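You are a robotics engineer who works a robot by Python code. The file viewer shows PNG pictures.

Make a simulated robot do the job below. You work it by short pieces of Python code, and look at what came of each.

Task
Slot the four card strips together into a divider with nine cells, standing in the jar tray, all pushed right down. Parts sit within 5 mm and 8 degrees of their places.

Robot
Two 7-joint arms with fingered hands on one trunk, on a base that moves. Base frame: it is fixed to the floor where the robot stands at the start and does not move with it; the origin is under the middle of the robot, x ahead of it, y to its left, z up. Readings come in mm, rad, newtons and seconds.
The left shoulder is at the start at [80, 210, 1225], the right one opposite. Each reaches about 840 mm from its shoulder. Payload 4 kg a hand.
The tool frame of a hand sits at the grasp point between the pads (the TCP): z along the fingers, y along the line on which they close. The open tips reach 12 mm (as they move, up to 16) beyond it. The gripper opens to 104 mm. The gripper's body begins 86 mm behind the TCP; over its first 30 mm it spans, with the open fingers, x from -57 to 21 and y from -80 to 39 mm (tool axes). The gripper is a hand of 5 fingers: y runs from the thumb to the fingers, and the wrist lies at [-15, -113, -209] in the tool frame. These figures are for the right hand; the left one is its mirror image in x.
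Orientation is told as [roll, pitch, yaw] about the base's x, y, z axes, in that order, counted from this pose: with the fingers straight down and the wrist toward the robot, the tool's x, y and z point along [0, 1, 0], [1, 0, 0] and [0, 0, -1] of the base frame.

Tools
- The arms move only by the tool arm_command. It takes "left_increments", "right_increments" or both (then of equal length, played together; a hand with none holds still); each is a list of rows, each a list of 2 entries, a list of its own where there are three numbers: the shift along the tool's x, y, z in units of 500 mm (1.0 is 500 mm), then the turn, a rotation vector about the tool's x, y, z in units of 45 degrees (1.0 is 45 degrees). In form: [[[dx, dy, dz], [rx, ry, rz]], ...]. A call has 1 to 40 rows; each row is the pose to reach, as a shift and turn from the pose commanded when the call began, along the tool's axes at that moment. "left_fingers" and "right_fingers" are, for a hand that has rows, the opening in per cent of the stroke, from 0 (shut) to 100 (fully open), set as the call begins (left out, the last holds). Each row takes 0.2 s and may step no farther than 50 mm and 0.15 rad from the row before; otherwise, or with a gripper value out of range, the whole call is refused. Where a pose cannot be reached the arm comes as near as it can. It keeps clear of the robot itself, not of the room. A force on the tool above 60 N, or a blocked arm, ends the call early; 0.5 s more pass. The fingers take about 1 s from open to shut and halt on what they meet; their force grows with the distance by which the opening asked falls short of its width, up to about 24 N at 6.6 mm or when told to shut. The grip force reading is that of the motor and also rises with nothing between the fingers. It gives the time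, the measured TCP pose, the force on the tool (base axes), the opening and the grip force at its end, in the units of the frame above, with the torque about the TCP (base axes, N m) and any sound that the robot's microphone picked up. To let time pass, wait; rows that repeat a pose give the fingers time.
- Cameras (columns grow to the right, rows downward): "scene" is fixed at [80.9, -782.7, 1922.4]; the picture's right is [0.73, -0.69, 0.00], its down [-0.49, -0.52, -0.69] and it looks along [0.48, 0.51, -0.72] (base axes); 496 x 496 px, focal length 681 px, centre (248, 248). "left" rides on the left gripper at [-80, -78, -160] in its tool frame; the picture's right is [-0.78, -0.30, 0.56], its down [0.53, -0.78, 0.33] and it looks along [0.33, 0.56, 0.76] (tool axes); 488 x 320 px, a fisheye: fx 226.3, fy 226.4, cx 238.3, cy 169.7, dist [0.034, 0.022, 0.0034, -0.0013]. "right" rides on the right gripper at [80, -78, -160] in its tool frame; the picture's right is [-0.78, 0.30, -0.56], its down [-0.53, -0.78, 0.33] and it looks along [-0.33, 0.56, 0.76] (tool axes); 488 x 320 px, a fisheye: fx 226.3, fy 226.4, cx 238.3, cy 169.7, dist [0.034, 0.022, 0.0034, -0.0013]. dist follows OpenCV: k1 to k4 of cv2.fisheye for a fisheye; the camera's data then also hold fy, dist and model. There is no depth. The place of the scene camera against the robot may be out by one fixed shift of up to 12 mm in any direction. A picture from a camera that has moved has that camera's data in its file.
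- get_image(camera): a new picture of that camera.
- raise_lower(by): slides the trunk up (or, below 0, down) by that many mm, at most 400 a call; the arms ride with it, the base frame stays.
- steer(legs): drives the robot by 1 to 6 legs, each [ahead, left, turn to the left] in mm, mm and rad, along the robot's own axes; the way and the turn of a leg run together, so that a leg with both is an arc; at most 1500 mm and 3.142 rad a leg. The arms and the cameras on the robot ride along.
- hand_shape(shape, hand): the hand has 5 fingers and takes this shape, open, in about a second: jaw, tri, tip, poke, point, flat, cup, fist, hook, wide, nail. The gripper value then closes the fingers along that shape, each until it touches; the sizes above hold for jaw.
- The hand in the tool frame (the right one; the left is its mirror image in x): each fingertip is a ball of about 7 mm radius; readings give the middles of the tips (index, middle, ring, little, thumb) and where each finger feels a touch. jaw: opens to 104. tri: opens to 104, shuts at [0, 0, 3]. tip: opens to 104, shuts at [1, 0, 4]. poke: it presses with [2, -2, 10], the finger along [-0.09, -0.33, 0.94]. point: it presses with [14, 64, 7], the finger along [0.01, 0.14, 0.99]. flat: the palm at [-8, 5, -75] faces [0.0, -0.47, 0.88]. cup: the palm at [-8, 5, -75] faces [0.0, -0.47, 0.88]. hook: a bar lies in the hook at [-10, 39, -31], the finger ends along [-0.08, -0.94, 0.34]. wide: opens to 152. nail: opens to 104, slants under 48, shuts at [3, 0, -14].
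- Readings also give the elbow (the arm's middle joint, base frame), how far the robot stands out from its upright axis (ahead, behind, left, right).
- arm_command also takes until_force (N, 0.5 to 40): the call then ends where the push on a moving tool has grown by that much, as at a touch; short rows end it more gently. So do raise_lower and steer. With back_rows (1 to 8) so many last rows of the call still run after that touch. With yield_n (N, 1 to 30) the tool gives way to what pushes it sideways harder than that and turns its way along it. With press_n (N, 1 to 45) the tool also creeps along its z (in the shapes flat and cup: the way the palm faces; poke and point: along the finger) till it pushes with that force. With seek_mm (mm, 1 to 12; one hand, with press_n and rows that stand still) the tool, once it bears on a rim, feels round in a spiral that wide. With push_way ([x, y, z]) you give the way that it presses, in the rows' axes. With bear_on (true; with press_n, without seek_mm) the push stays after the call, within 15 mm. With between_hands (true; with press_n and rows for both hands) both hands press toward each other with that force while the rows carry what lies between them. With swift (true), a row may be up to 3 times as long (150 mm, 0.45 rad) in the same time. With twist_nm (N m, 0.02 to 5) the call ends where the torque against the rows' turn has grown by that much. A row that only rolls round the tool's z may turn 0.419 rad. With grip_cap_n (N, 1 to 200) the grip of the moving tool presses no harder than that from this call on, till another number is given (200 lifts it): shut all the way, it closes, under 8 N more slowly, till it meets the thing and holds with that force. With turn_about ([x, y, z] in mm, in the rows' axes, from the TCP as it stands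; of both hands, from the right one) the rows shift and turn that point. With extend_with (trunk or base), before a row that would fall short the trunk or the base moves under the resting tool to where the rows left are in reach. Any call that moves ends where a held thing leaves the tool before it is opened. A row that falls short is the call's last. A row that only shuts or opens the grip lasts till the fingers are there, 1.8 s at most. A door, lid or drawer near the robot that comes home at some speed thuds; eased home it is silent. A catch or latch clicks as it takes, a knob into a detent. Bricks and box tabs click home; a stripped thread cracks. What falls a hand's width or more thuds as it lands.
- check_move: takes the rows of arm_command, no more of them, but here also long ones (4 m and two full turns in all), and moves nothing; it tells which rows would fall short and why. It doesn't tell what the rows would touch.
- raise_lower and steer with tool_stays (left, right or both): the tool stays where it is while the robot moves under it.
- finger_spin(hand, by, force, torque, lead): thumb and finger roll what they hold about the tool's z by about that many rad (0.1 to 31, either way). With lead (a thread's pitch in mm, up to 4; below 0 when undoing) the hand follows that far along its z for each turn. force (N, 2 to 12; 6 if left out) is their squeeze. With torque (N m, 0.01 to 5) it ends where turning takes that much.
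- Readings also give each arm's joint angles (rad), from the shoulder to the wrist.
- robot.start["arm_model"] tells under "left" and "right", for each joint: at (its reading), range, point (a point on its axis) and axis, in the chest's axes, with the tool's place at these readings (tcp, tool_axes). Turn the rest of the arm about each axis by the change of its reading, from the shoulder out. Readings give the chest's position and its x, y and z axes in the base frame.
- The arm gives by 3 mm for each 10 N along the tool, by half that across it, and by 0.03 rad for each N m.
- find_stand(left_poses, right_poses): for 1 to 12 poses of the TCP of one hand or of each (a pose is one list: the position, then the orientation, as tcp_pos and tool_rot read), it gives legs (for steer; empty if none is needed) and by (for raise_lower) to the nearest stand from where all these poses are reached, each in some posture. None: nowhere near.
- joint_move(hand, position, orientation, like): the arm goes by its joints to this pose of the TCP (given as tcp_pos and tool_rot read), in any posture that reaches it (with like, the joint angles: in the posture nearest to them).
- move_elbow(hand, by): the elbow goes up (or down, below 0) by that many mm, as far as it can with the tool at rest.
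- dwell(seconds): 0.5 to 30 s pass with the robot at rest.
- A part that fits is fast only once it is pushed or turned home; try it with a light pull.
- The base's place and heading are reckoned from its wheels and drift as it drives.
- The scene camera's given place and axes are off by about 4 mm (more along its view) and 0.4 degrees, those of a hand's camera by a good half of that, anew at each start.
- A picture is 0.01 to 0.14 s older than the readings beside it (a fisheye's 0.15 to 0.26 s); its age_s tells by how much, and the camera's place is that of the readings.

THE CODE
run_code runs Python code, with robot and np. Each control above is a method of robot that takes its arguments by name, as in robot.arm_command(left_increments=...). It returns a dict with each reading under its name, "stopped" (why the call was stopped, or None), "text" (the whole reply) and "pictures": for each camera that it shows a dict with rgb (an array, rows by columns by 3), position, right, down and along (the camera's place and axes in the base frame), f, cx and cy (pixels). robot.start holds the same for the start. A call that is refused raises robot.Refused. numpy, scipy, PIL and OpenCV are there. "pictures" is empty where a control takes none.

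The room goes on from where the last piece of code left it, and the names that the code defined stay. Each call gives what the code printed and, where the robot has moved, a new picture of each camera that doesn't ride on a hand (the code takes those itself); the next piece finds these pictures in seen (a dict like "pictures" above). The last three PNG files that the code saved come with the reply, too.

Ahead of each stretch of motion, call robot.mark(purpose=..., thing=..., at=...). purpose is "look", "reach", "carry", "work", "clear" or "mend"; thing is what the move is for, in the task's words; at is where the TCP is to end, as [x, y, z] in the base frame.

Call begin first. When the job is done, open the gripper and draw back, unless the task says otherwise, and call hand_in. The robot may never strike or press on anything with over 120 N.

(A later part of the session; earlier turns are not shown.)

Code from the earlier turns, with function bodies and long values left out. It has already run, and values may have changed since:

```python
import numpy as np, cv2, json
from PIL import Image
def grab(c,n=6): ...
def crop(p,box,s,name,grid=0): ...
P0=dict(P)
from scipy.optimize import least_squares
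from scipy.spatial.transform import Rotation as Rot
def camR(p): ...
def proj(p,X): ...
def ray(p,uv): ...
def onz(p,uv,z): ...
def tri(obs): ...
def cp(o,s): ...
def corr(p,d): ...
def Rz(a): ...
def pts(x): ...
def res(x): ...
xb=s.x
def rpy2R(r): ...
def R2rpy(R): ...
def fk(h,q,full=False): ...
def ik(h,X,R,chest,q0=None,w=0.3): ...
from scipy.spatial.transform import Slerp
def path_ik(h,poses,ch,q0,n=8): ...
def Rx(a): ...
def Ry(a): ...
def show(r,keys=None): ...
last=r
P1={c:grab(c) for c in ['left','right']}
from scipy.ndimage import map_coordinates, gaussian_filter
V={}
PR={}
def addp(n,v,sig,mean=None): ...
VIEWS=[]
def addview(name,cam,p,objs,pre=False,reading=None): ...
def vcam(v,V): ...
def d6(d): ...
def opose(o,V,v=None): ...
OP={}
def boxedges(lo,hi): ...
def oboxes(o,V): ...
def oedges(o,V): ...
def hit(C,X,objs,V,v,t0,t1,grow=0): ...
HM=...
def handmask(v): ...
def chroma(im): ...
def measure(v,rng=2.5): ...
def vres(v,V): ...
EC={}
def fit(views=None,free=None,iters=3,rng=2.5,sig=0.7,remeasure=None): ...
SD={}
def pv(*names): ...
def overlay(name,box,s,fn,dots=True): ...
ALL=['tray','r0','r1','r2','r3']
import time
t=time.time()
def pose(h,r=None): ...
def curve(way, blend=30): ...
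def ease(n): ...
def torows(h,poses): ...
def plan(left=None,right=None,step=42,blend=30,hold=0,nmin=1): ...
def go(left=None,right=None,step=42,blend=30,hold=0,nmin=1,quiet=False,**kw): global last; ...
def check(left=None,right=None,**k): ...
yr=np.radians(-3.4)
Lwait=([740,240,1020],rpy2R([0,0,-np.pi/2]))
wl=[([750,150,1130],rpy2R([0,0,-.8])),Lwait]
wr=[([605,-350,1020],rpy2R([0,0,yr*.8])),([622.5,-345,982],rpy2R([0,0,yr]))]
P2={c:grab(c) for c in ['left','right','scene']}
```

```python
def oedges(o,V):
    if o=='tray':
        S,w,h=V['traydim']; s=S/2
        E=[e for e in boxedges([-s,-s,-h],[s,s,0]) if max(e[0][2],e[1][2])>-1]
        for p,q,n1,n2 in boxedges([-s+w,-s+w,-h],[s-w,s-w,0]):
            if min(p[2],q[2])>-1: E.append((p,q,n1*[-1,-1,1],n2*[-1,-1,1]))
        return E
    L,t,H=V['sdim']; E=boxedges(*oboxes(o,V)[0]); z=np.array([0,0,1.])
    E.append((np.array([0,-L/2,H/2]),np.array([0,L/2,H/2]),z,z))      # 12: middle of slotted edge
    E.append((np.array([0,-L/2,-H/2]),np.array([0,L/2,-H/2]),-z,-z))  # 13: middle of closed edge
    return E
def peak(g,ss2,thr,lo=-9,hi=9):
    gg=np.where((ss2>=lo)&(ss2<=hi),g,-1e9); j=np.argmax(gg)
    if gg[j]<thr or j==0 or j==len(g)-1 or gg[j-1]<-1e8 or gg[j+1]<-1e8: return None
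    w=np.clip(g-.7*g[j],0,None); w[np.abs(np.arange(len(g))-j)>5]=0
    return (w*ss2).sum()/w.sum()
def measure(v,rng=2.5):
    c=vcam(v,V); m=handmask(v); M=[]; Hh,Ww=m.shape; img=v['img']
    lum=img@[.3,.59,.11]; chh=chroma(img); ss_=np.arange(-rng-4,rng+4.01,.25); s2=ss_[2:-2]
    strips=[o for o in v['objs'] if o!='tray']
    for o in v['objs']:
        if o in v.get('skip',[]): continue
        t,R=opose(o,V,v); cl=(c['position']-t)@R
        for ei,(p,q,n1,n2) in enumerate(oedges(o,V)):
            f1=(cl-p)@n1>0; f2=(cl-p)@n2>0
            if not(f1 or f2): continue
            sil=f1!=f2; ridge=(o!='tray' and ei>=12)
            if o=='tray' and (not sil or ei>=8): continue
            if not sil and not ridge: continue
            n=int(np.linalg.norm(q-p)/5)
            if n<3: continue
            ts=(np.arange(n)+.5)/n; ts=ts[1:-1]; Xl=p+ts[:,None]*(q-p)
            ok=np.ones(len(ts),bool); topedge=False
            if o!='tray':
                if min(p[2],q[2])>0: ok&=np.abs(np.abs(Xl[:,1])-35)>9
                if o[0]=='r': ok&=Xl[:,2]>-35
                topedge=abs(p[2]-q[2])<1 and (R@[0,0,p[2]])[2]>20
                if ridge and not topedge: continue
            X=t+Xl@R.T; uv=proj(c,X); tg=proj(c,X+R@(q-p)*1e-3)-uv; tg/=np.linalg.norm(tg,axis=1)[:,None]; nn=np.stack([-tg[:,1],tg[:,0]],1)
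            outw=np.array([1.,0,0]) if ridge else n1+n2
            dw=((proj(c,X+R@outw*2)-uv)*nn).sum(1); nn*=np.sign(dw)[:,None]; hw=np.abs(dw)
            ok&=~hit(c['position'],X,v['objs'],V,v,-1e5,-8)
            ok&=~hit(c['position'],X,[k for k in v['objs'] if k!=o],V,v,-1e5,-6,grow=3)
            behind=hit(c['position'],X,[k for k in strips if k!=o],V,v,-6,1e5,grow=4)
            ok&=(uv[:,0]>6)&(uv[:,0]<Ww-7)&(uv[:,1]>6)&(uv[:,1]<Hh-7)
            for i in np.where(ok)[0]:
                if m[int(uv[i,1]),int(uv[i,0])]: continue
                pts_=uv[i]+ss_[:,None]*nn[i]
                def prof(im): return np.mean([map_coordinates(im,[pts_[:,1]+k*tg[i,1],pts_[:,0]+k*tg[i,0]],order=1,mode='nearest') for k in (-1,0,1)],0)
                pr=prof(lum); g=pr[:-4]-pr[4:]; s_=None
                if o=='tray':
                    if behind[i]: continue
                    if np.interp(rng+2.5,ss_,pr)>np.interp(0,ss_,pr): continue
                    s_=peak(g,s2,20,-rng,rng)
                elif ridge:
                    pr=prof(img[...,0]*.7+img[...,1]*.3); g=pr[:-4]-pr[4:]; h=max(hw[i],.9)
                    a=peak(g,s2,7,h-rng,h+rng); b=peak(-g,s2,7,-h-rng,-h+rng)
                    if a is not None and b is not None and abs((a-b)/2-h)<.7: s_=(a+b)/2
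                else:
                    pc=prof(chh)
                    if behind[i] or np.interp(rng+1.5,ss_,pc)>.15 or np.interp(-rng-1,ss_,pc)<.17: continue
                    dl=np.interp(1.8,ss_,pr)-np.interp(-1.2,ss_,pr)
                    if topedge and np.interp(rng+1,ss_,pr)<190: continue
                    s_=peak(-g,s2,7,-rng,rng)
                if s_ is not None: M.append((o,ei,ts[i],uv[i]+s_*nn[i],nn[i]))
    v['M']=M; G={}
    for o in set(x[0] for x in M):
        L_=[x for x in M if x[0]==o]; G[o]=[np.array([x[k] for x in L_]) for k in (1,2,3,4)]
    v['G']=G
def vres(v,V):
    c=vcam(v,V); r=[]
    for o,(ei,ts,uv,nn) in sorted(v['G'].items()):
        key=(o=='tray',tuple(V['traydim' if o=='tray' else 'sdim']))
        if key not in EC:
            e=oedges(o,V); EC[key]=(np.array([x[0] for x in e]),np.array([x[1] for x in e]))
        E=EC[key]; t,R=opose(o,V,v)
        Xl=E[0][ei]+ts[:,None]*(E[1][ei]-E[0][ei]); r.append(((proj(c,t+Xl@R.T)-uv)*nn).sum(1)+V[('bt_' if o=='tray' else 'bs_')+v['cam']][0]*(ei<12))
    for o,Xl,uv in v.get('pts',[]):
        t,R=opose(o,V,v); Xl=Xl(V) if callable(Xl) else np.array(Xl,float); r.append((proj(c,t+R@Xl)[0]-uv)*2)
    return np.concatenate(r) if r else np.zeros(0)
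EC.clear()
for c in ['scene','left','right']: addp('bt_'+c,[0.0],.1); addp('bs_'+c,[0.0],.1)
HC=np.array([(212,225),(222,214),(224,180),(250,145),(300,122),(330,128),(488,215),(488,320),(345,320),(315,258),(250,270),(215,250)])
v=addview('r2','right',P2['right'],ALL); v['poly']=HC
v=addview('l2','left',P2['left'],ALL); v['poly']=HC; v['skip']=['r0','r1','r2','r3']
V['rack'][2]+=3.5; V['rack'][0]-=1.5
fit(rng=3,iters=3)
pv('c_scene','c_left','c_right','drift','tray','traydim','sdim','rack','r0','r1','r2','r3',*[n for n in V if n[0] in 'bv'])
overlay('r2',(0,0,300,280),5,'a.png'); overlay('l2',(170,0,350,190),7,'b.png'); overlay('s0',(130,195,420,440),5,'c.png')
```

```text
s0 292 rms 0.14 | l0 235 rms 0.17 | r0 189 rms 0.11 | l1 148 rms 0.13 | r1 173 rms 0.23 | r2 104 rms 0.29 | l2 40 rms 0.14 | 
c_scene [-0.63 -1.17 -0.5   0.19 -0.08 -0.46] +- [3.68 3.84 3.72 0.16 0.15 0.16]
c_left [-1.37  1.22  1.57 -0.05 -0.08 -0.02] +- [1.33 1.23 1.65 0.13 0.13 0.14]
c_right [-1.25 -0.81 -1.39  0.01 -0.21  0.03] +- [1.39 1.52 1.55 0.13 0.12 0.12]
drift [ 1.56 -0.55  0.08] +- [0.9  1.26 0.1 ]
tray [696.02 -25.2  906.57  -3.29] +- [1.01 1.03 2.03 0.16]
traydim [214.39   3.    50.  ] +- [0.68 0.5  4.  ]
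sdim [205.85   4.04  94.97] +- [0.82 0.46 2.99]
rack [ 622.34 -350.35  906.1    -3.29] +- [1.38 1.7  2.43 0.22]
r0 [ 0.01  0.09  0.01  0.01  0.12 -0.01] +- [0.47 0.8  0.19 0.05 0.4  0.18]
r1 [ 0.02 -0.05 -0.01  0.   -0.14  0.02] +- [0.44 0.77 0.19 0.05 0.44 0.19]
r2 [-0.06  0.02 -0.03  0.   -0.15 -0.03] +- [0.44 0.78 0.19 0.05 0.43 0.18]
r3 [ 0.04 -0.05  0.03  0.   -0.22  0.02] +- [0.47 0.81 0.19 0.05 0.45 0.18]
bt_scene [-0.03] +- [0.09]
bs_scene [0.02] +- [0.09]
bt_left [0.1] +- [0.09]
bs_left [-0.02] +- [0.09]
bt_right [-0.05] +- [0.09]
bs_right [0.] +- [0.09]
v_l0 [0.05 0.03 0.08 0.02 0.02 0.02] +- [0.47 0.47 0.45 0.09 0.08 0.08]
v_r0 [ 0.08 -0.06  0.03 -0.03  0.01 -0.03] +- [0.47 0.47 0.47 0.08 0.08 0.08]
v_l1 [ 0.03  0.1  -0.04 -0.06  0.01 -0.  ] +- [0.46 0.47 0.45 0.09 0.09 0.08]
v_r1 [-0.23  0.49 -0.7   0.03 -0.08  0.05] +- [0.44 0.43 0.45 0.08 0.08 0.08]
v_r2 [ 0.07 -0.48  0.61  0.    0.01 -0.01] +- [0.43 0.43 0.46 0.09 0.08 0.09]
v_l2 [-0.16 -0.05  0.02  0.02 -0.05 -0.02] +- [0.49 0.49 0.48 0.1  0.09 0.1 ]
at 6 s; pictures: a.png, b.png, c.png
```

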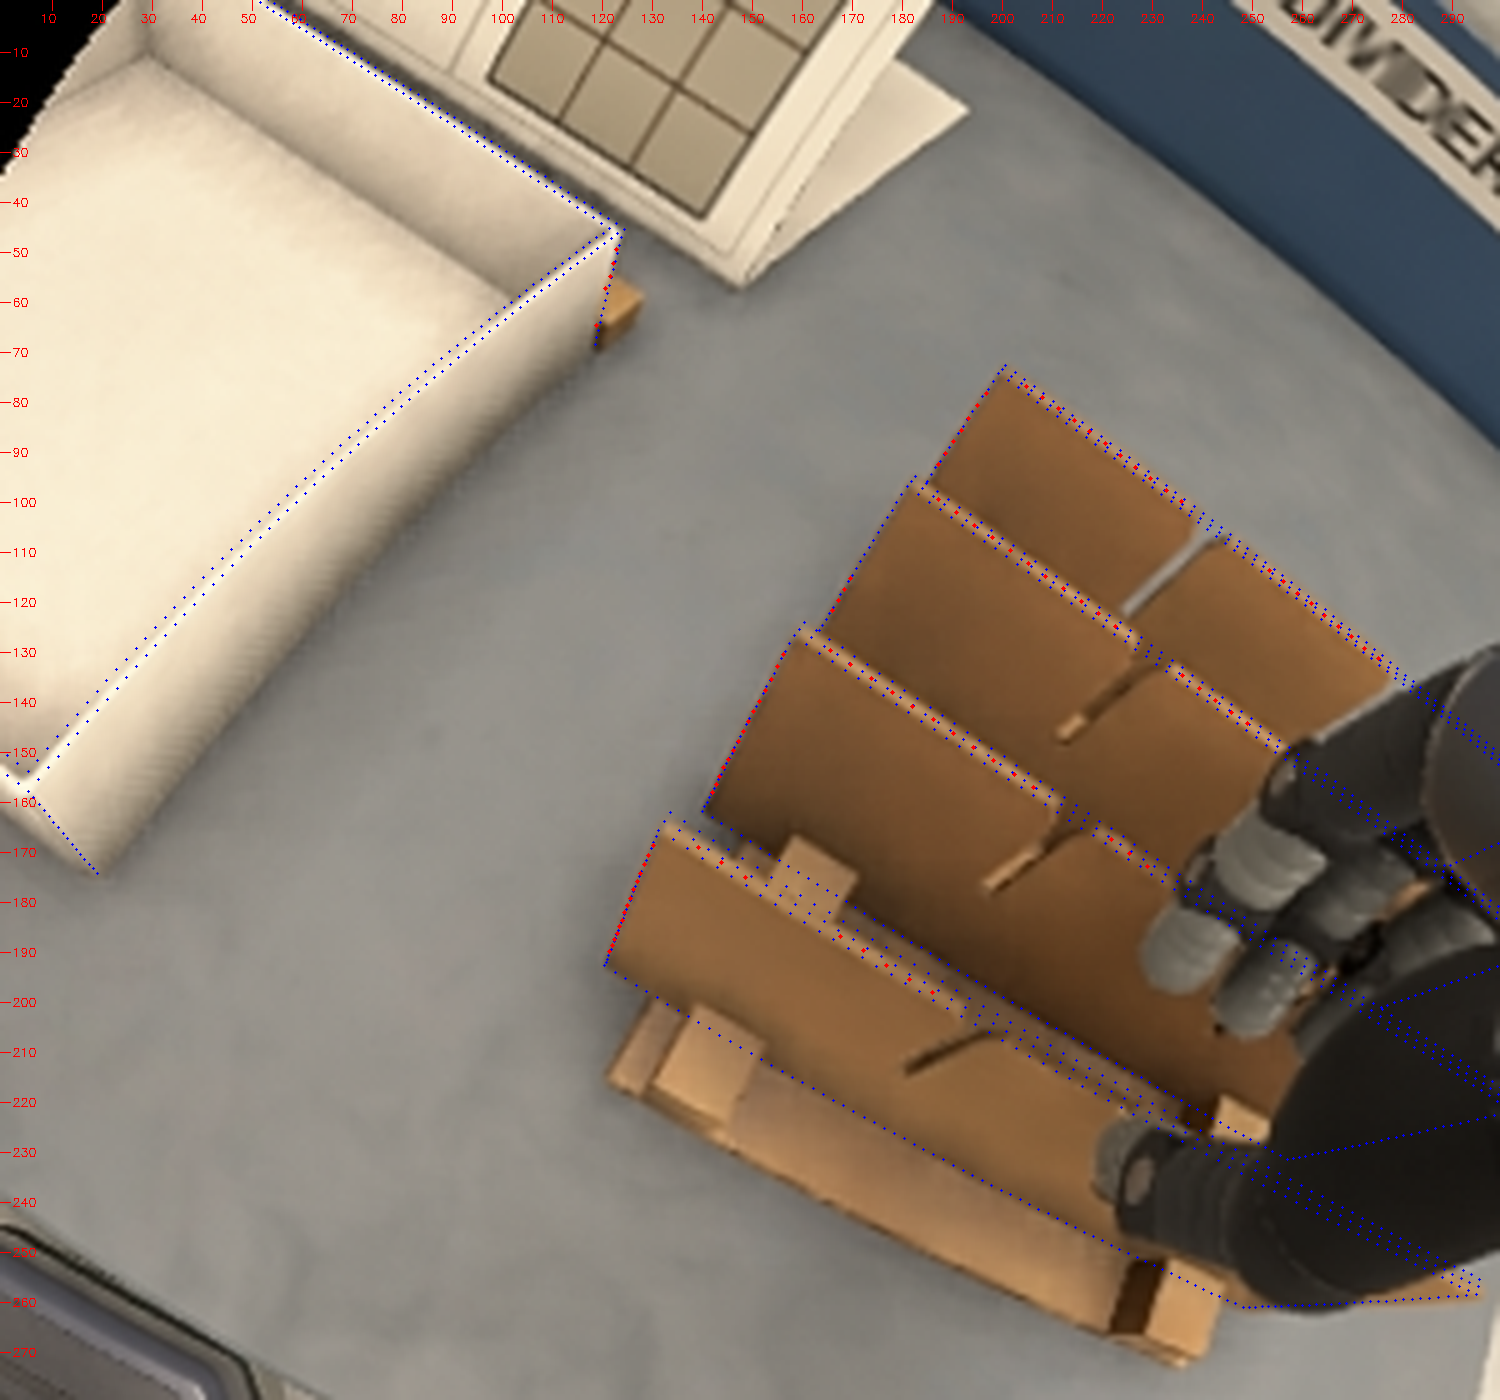

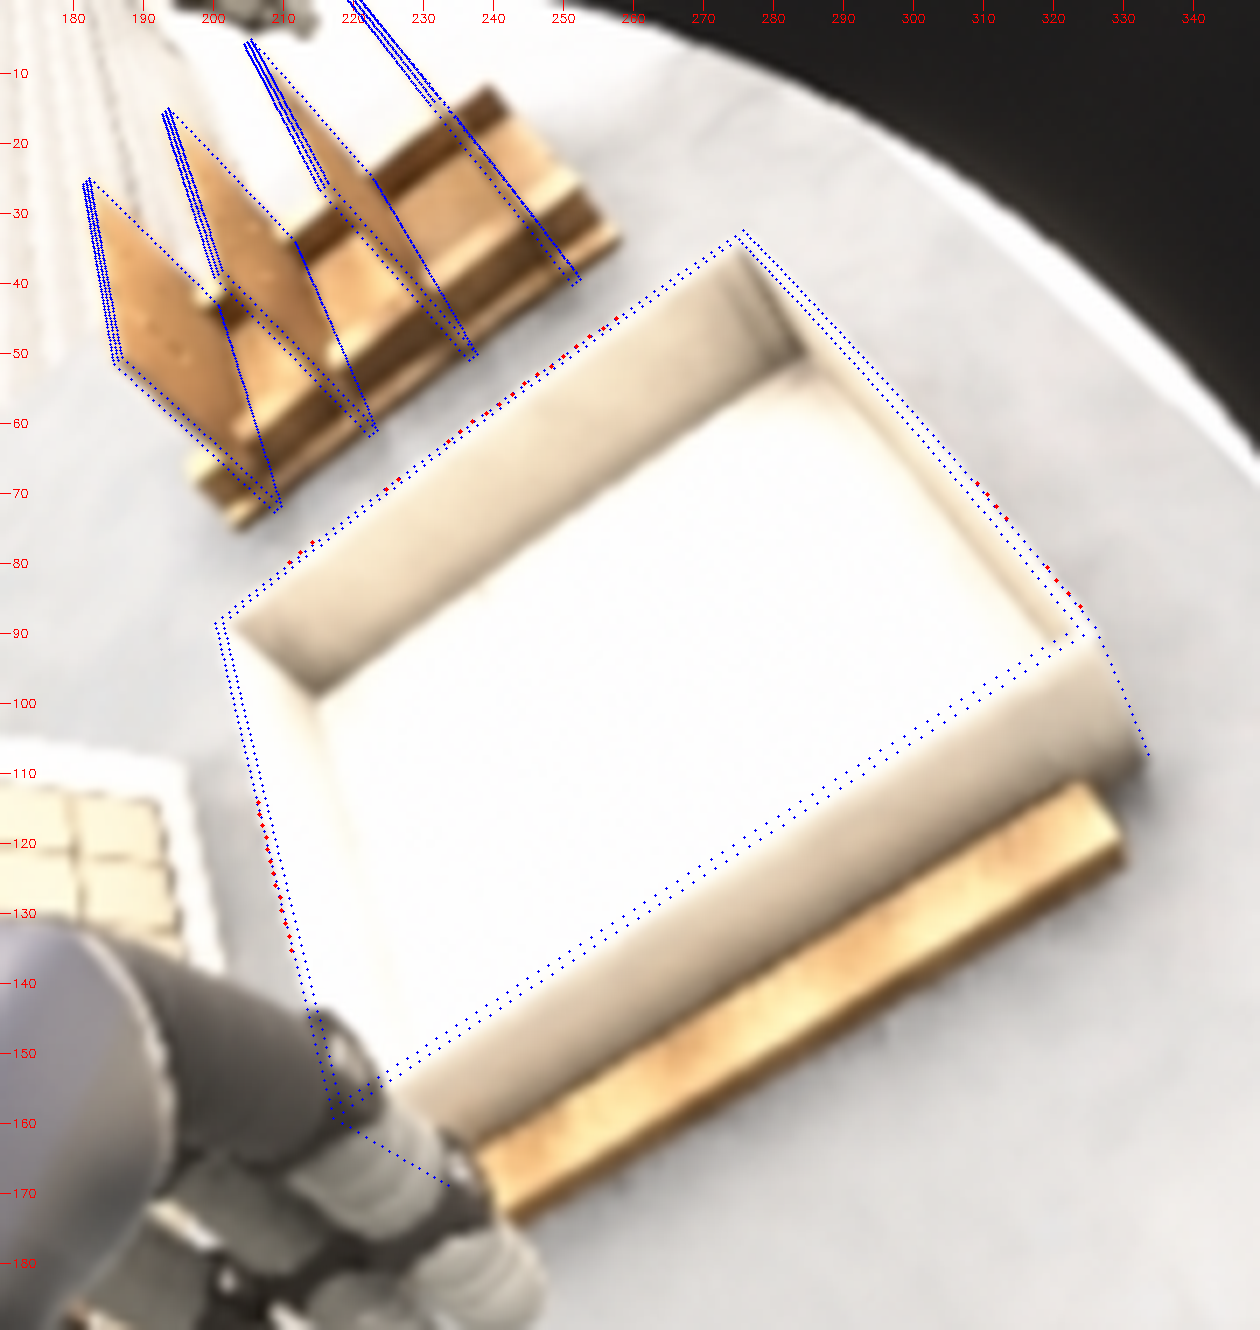

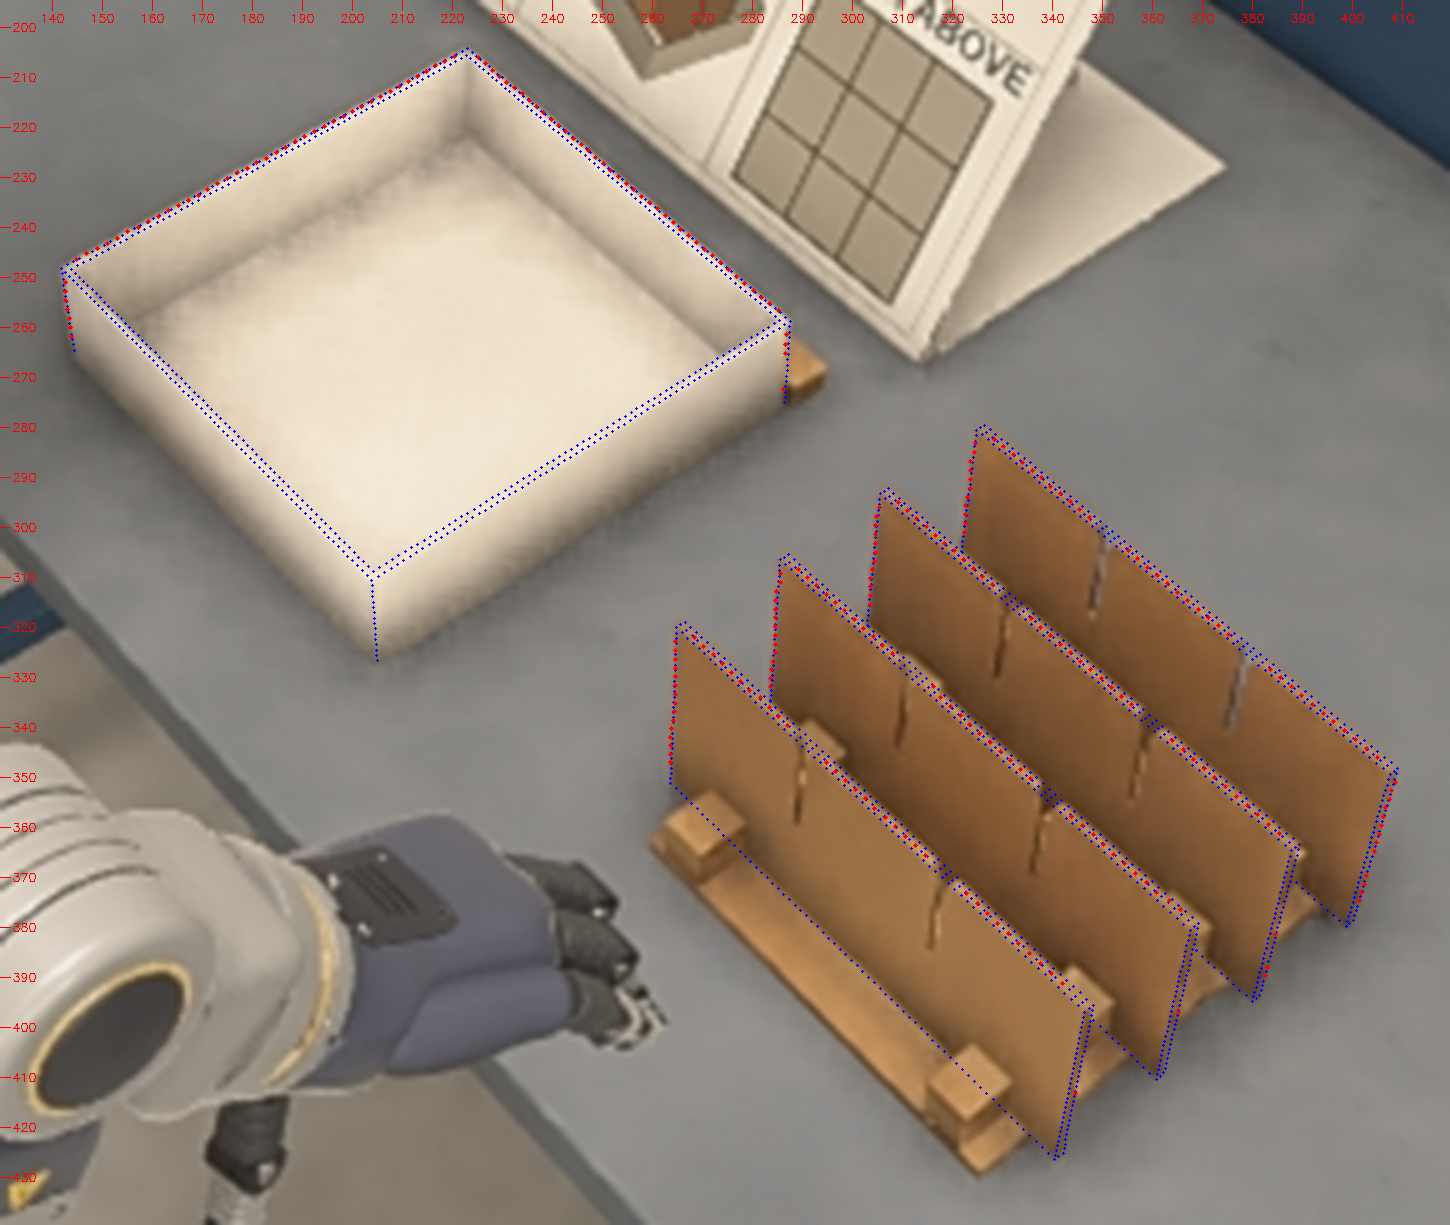

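```python
def view(n): return [w for w in VIEWS if w['name']==n][0]
def rectify(name,o,fn,s=6,face=-1,ur=(-115,115),wr=(-55,55)):
    v=view(name); c=vcam(v,V); t,R=opose(o,V,v)
    U,W=np.meshgrid(np.arange(ur[1],ur[0],-1/s),np.arange(wr[1],wr[0],-1/s))
    X=t+np.stack([np.full(U.size,face*V['sdim'][1]/2),U.ravel(),W.ravel()],1)@R.T; uv=proj(c,X).astype(np.float32)
    a=cv2.remap(v['p']['rgb'],uv[:,0].reshape(U.shape),uv[:,1].reshape(U.shape),cv2.INTER_CUBIC)
    for u in range(-110,111,10):
        x=int((ur[1]-u)*s); cv2.line(a,(x,0),(x,12),(255,0,0),1); cv2.putText(a,str(u),(x-10,24),0,.4,(255,0,0),1)
    for w in range(-50,51,10):
        y=int((wr[1]-w)*s); cv2.line(a,(0,y),(12,y),(255,0,0),1); cv2.putText(a,str(w),(14,y+4),0,.4,(255,0,0),1)
    if fn: Image.fromarray(a).save(fn)
    return a
Image.fromarray(np.vstack([rectify('r2','r1',None),rectify('r1','r0',None)])).save('a.png')
Image.fromarray(np.vstack([rectify('r0','r0',None),rectify('r1','r3',None)])).save('b.png')
crop(P2['right'],(190,120,320,270),9,'c.png',10)
c=vcam(view('r2'),V); X0,Rr=pose('right')
def intool(uv,x):
    d=ray(c,uv)@Rr; o=(c['position']-X0)@Rr; return o+d*(x-o[0])/d[0]
for n,uv,x in [('pip',(256,155),16),('dip',(238.5,174),14),('tip',(237,190),6),('pip back',(255,149),10),('dip back',(236,172),10),('thumb ip',(227,236),8)]: print(n,intool(uv,x))
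print(proj(c,X0+Rr@[6,18,3.9]),proj(c,X0+Rr@[-11.2,18.9,3.7]))
```

```text
pip [ 16.    40.98 -27.89]
dip [14.   32.09 -3.4 ]
tip [ 6.   22.27  5.07]
pip back [ 10.    62.44 -10.11]
dip back [10.   43.92 13.02]
thumb ip [  8.   -26.54 -10.64]
[[236.29 193.56]] [[251.12 201.81]]
at 6 s; pictures: a.png, b.png, c.png
```

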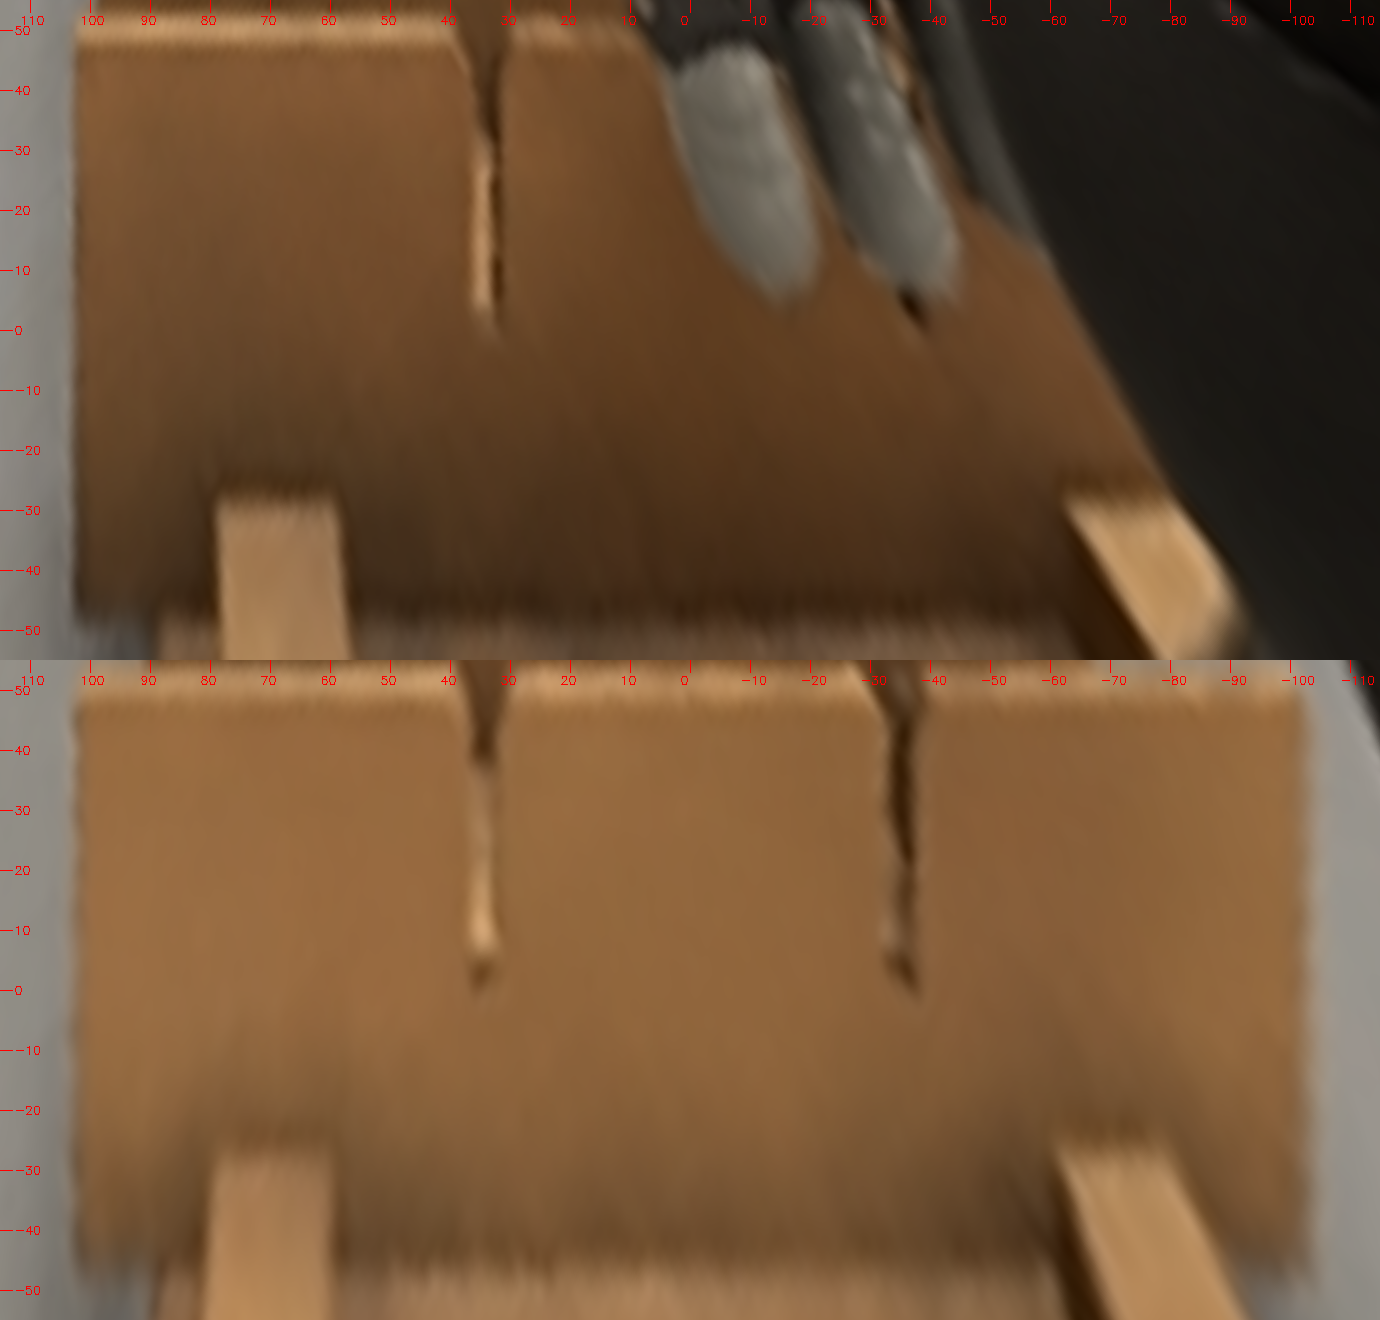

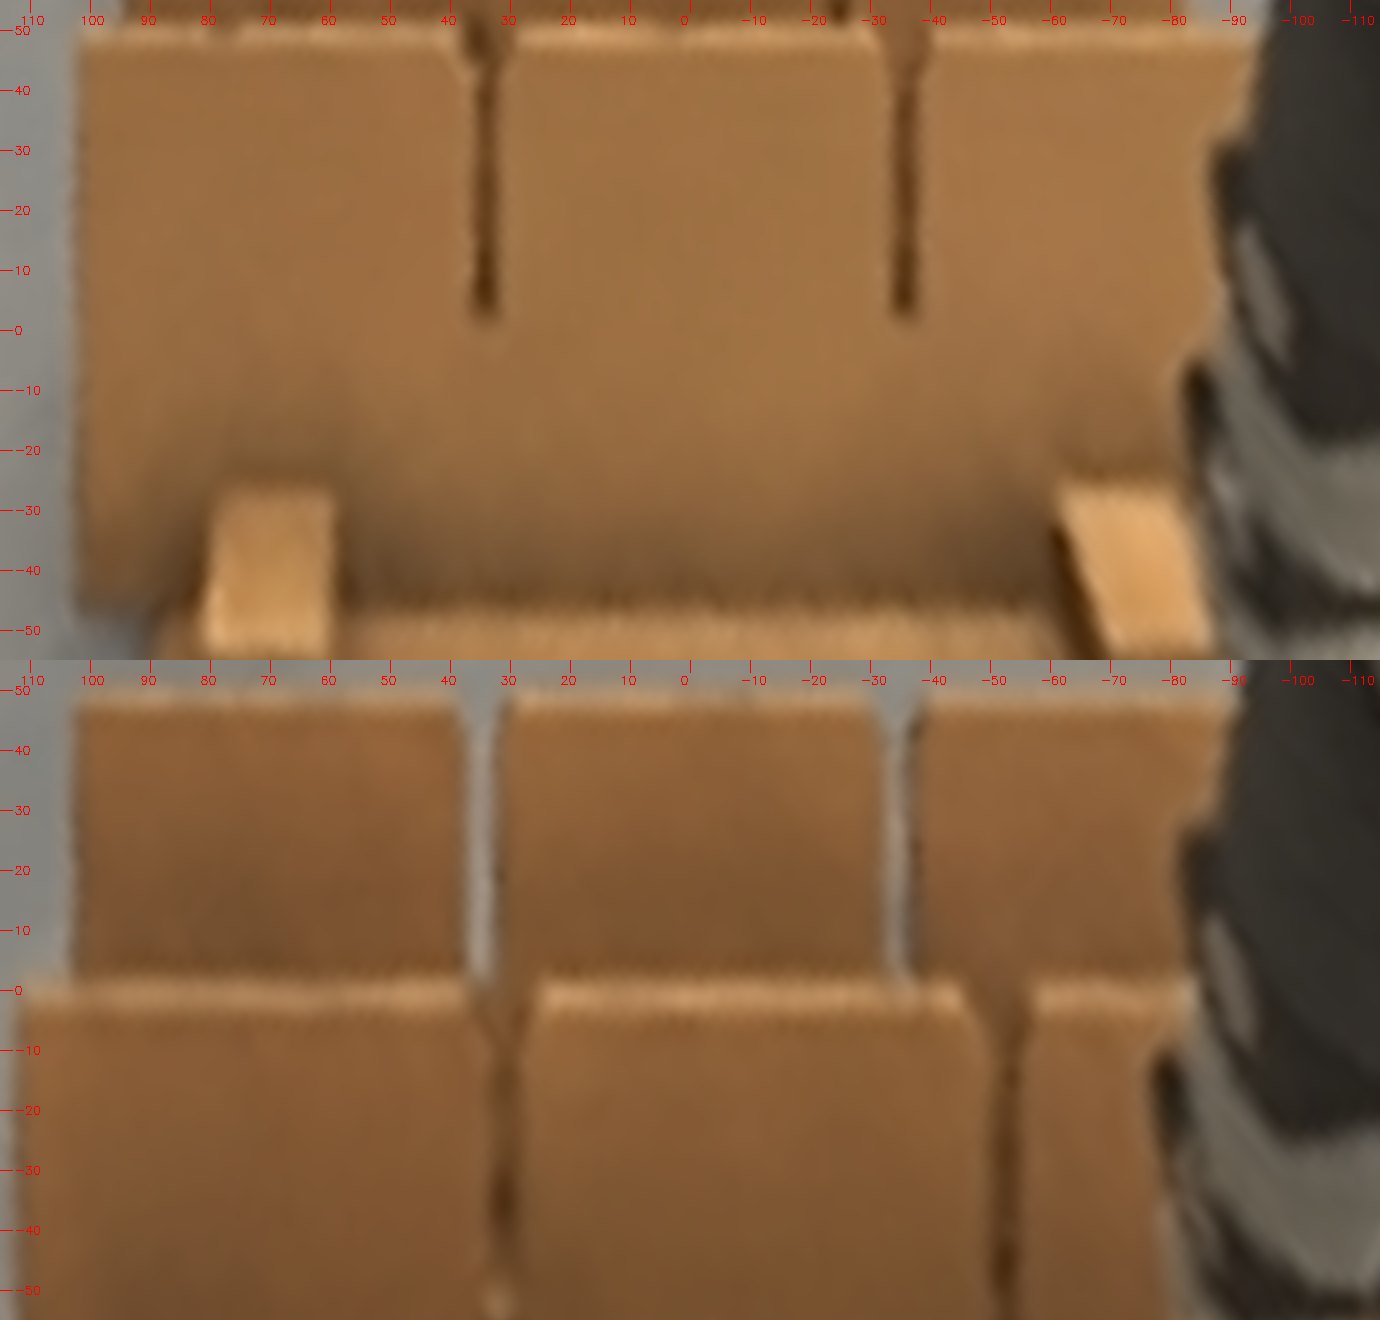

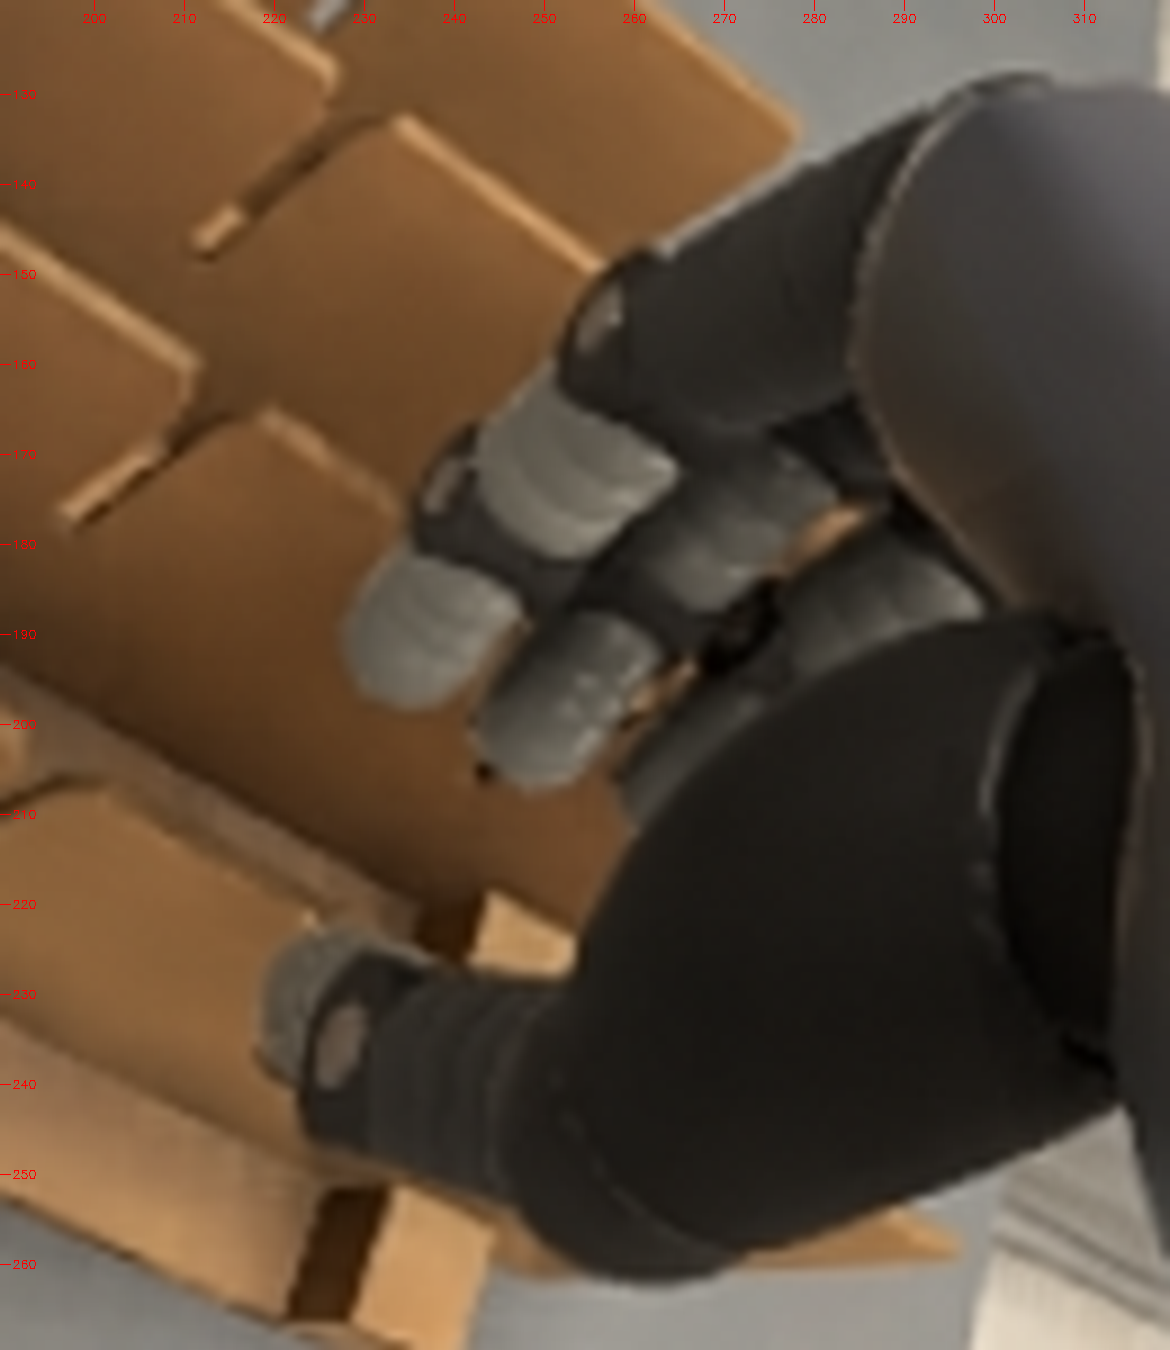

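```python
addp('sdim',[205.8,3.1,95],np.array([3,.3,3]))
yr=np.radians(V['rack'][3])
robot.mark(purpose='reach',thing='first card strip',at=[622.7,-345,939])
go(right=[([622.7,-345,975],rpy2R([0,0,yr])),([622.7,-345,939],rpy2R([0,0,yr]))],right_fingers=17,until_force=4,step=15,blend=5)
p=grab('right',4); P3={'right':p}; crop(p,(100,60,320,290),6,'a.png',10)
```

```text
stopped: None
time_s: 8.4
right_tcp_pos: [622.8, -344.2, 938.2]
right_tool_rot: [0.002, -0.001, -0.06]
right_wrist_force: [0.9, -1.1, 0.8]
right_wrist_torque: [0.0, 0.0, -0.01]
right_gripper_width: 18.1
right_gripper_force: 0.0
right_fingertips: [[6.7, 16.0, 4.1], [-10.0, 15.5, 3.4], [-27.1, 17.6, -0.1], [-42.6, 17.4, -11.8], [0.4, -15.2, 2.6]]
right_joint angles: [1.129, 0.522, -0.824, 1.883, 0.49, -1.552, -0.021]
right_elbow: [271.7, -342.0, 956.8]
right joints allow a turn about the tool's z of: [1.222, -3.316]
chest position: [152.1, -1.3, 1223.0]
at 8 s; pictures: scene, a.png
```

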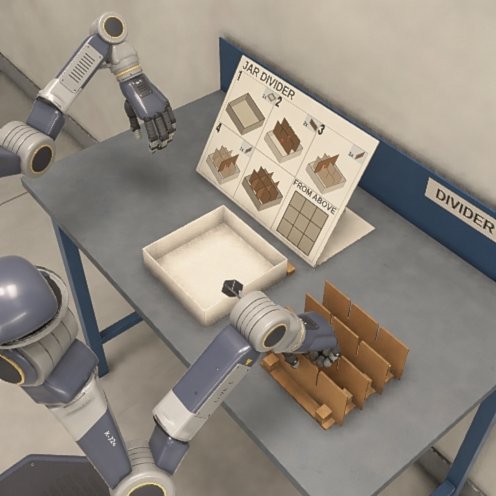

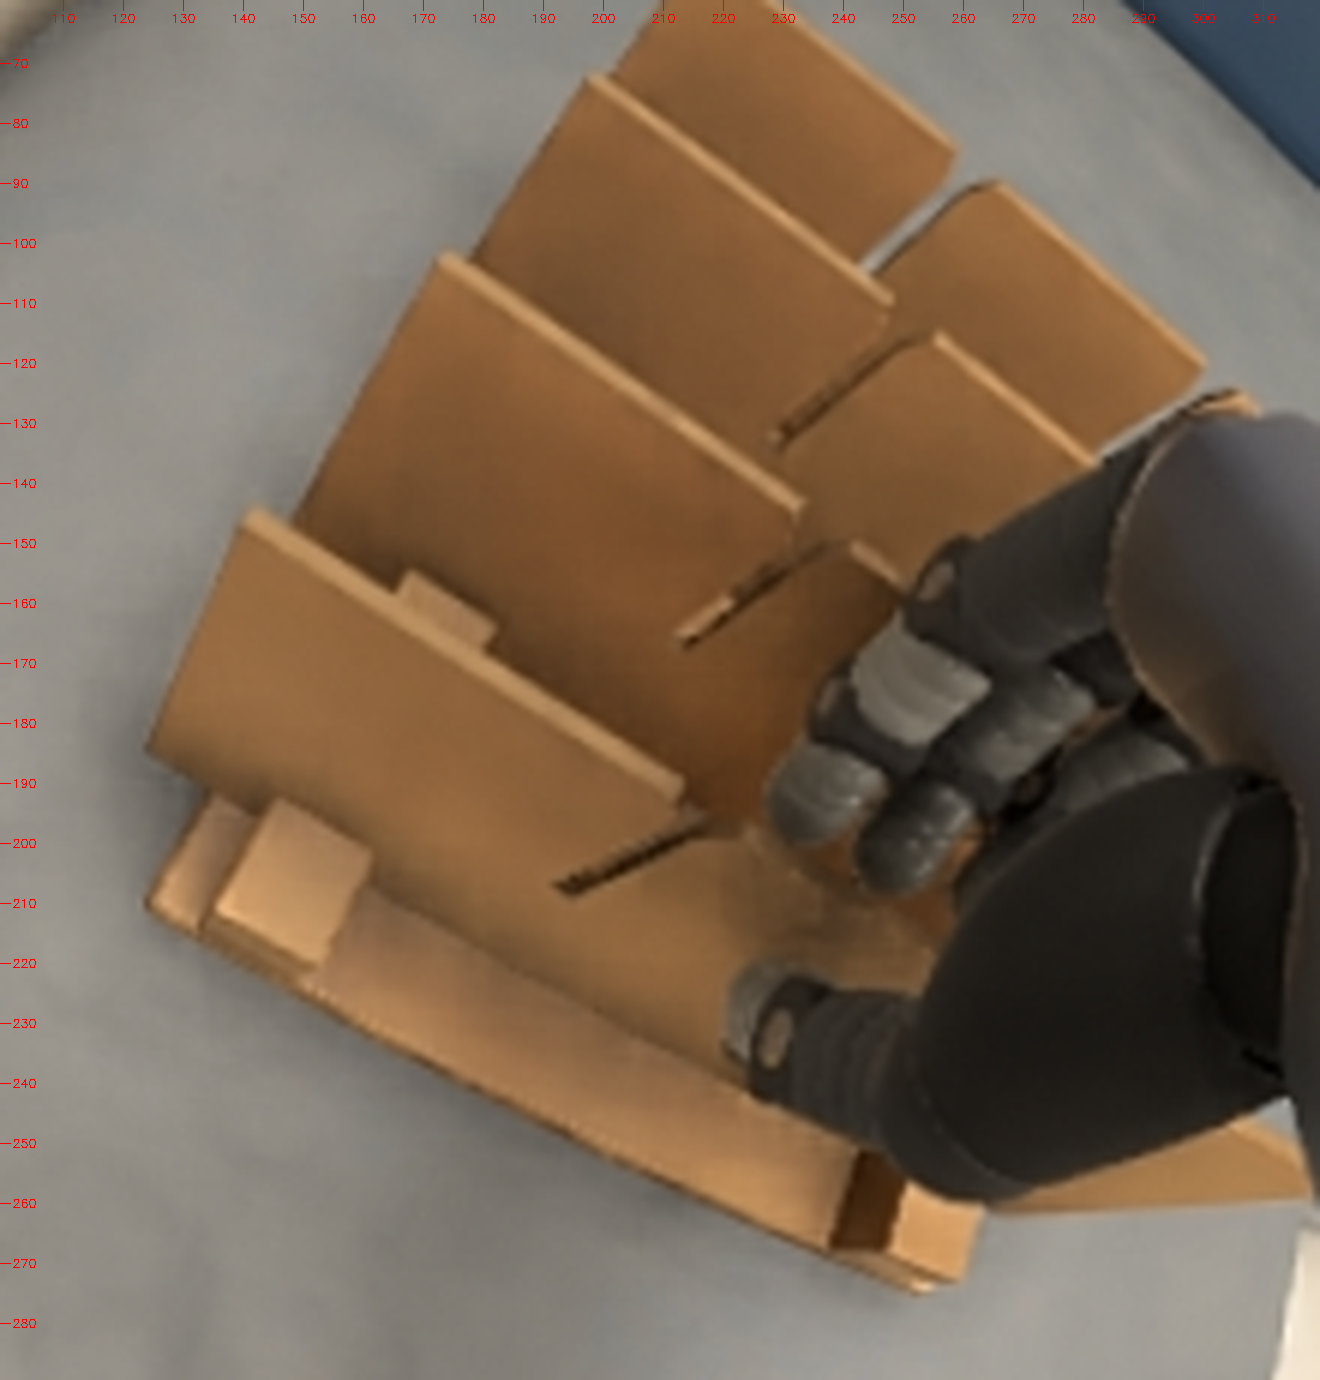

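```python
v=addview('r3','right',P3['right'],ALL,reading=last); v['poly']=HC
fit(rng=2.5,iters=2)
pv('c_right','tray','traydim','sdim','rack','r0','v_r3')
overlay('r3',(100,60,330,290),6,'a.png')
def rel(o,h,vn=None):
    t,R=opose(o,V,view(vn) if vn else None); X0,Rr=pose(h); return (t-X0)@Rr,Rr.T@R
print(rel('r0','right'))
```

```text
s0 295 rms 0.14 | l0 238 rms 0.17 | r0 189 rms 0.13 | l1 148 rms 0.14 | r1 167 rms 0.18 | r2 104 rms 0.25 | l2 40 rms 0.15 | r3 37 rms 0.24 | 
c_right [-2.09 -1.28 -1.4  -0.03 -0.08  0.02] +- [1.37 1.51 1.54 0.13 0.12 0.12]
tray [695.87 -25.63 906.95  -3.28] +- [1.01 1.02 2.03 0.16]
traydim [214.45   3.    50.01] +- [0.69 0.5  4.  ]
sdim [206.4    3.18  94.97] +- [0.78 0.29 2.99]
rack [ 622.35 -350.99  906.13   -3.27] +- [1.38 1.69 2.43 0.22]
r0 [ 0.01  0.18 -0.    0.    0.08 -0.  ] +- [0.47 0.8  0.19 0.05 0.4  0.18]
v_r3 [-0.41 -0.35 -0.15  0.04 -0.05  0.02] +- [0.43 0.47 0.48 0.09 0.09 0.09]
(array([-6.68, -0.07, 32.06]), array([[ 0.,  1.,  0.],
       [ 1., -0.,  0.],
       [ 0.,  0., -1.]]))
at 8 s; pictures: a.png
```

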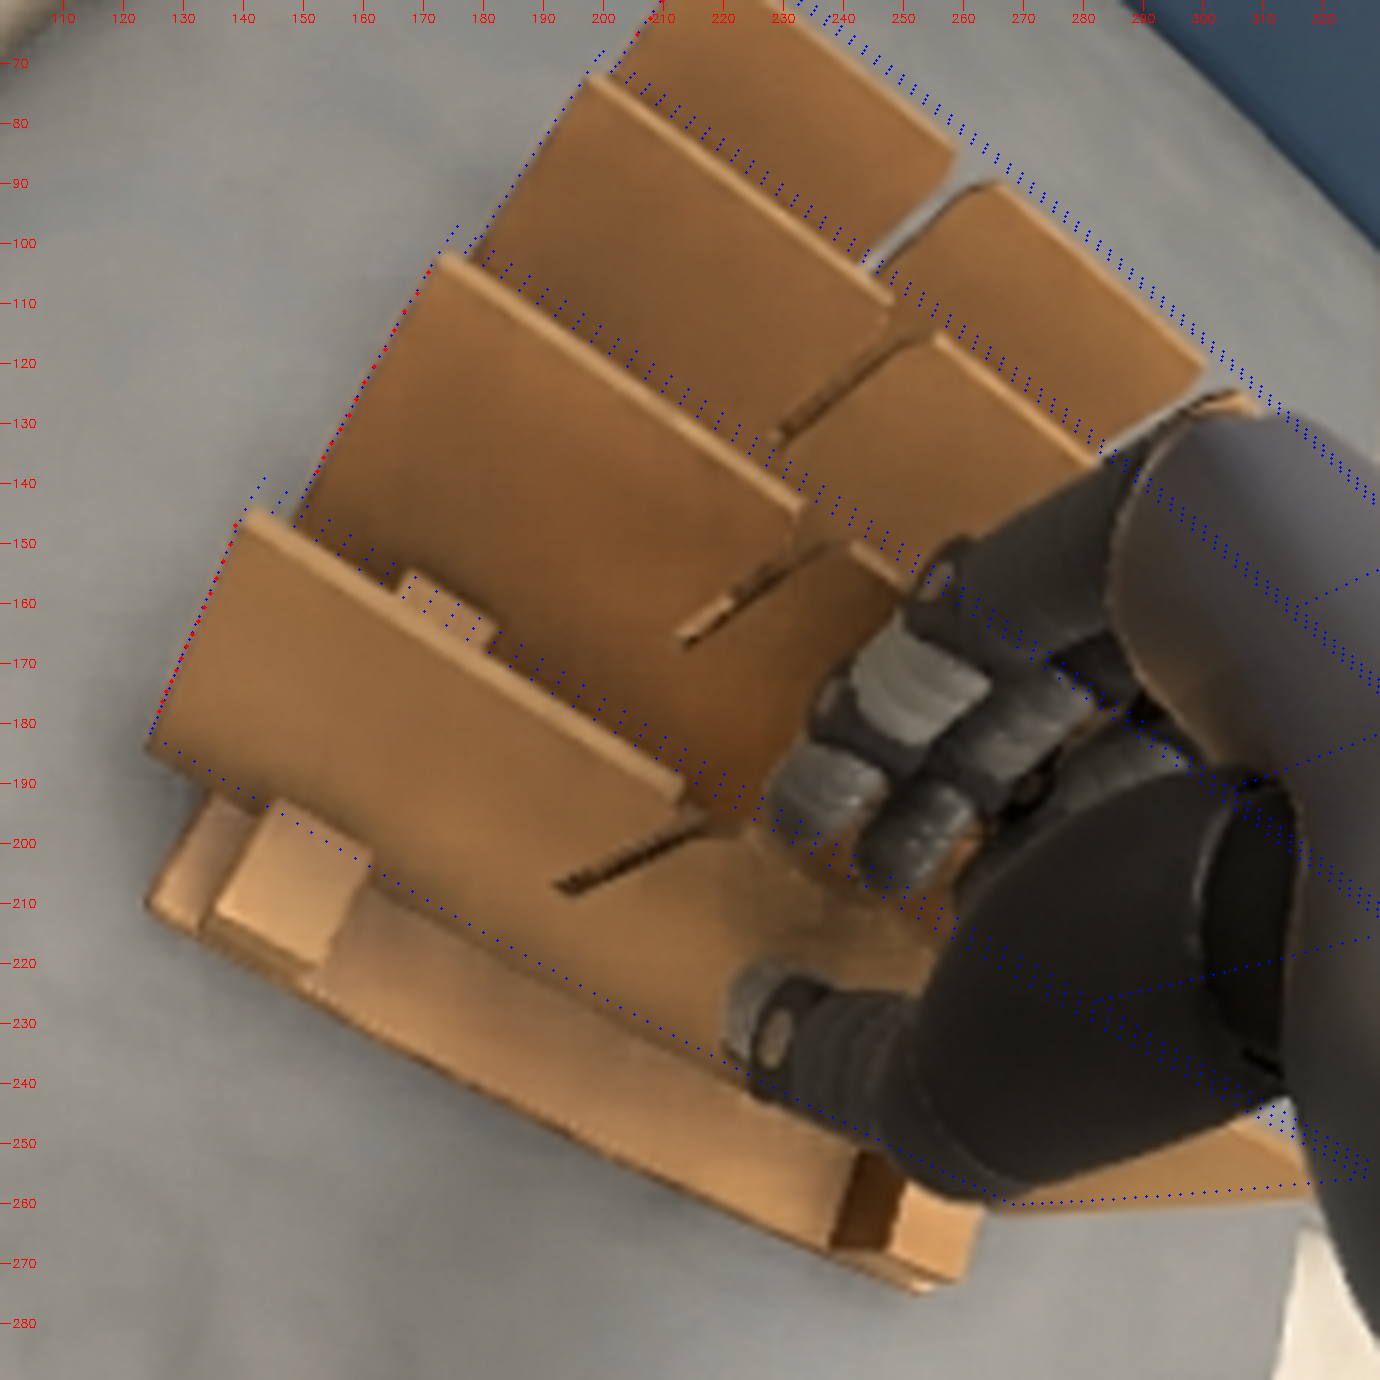

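```python
r=robot.get_image(camera='right'); p=r['pictures']['right']; print(r['text']); print({k:v for k,v in p.items() if k!='rgb'}); print({k:v for k,v in P3['right'].items() if k!='rgb'})
print(np.abs(p['rgb'].astype(float)-P3['right']['rgb']).mean())
v=addview('r3','right',grab('right',4),ALL,reading=last); v['poly']=HC
overlay('r3',(100,60,330,290),6,'a.png')
```

```text
taken
{'position': array([ 549.1, -260.1, 1097.8]), 'right': array([ 0.25, -0.79,  0.55]), 'down': array([-0.81, -0.49, -0.33]), 'along': array([ 0.53, -0.37, -0.76]), 'f': 226.3, 'cx': 238.3, 'cy': 169.7, 'fy': 226.4, 'dist': array([ 0.03,  0.02,  0.  , -0.  ]), 'model': 'fisheye', 'age_s': 0.246}
{'position': array([ 549.1, -260.1, 1097.8]), 'right': array([ 0.25, -0.79,  0.55]), 'down': array([-0.81, -0.49, -0.33]), 'along': array([ 0.53, -0.37, -0.76]), 'f': 226.3, 'cx': 238.3, 'cy': 169.7, 'fy': 226.4, 'dist': array([ 0.03,  0.02,  0.  , -0.  ]), 'model': 'fisheye', 'age_s': 0.246}
4.07022925204918
at 8 s; pictures: a.png
```

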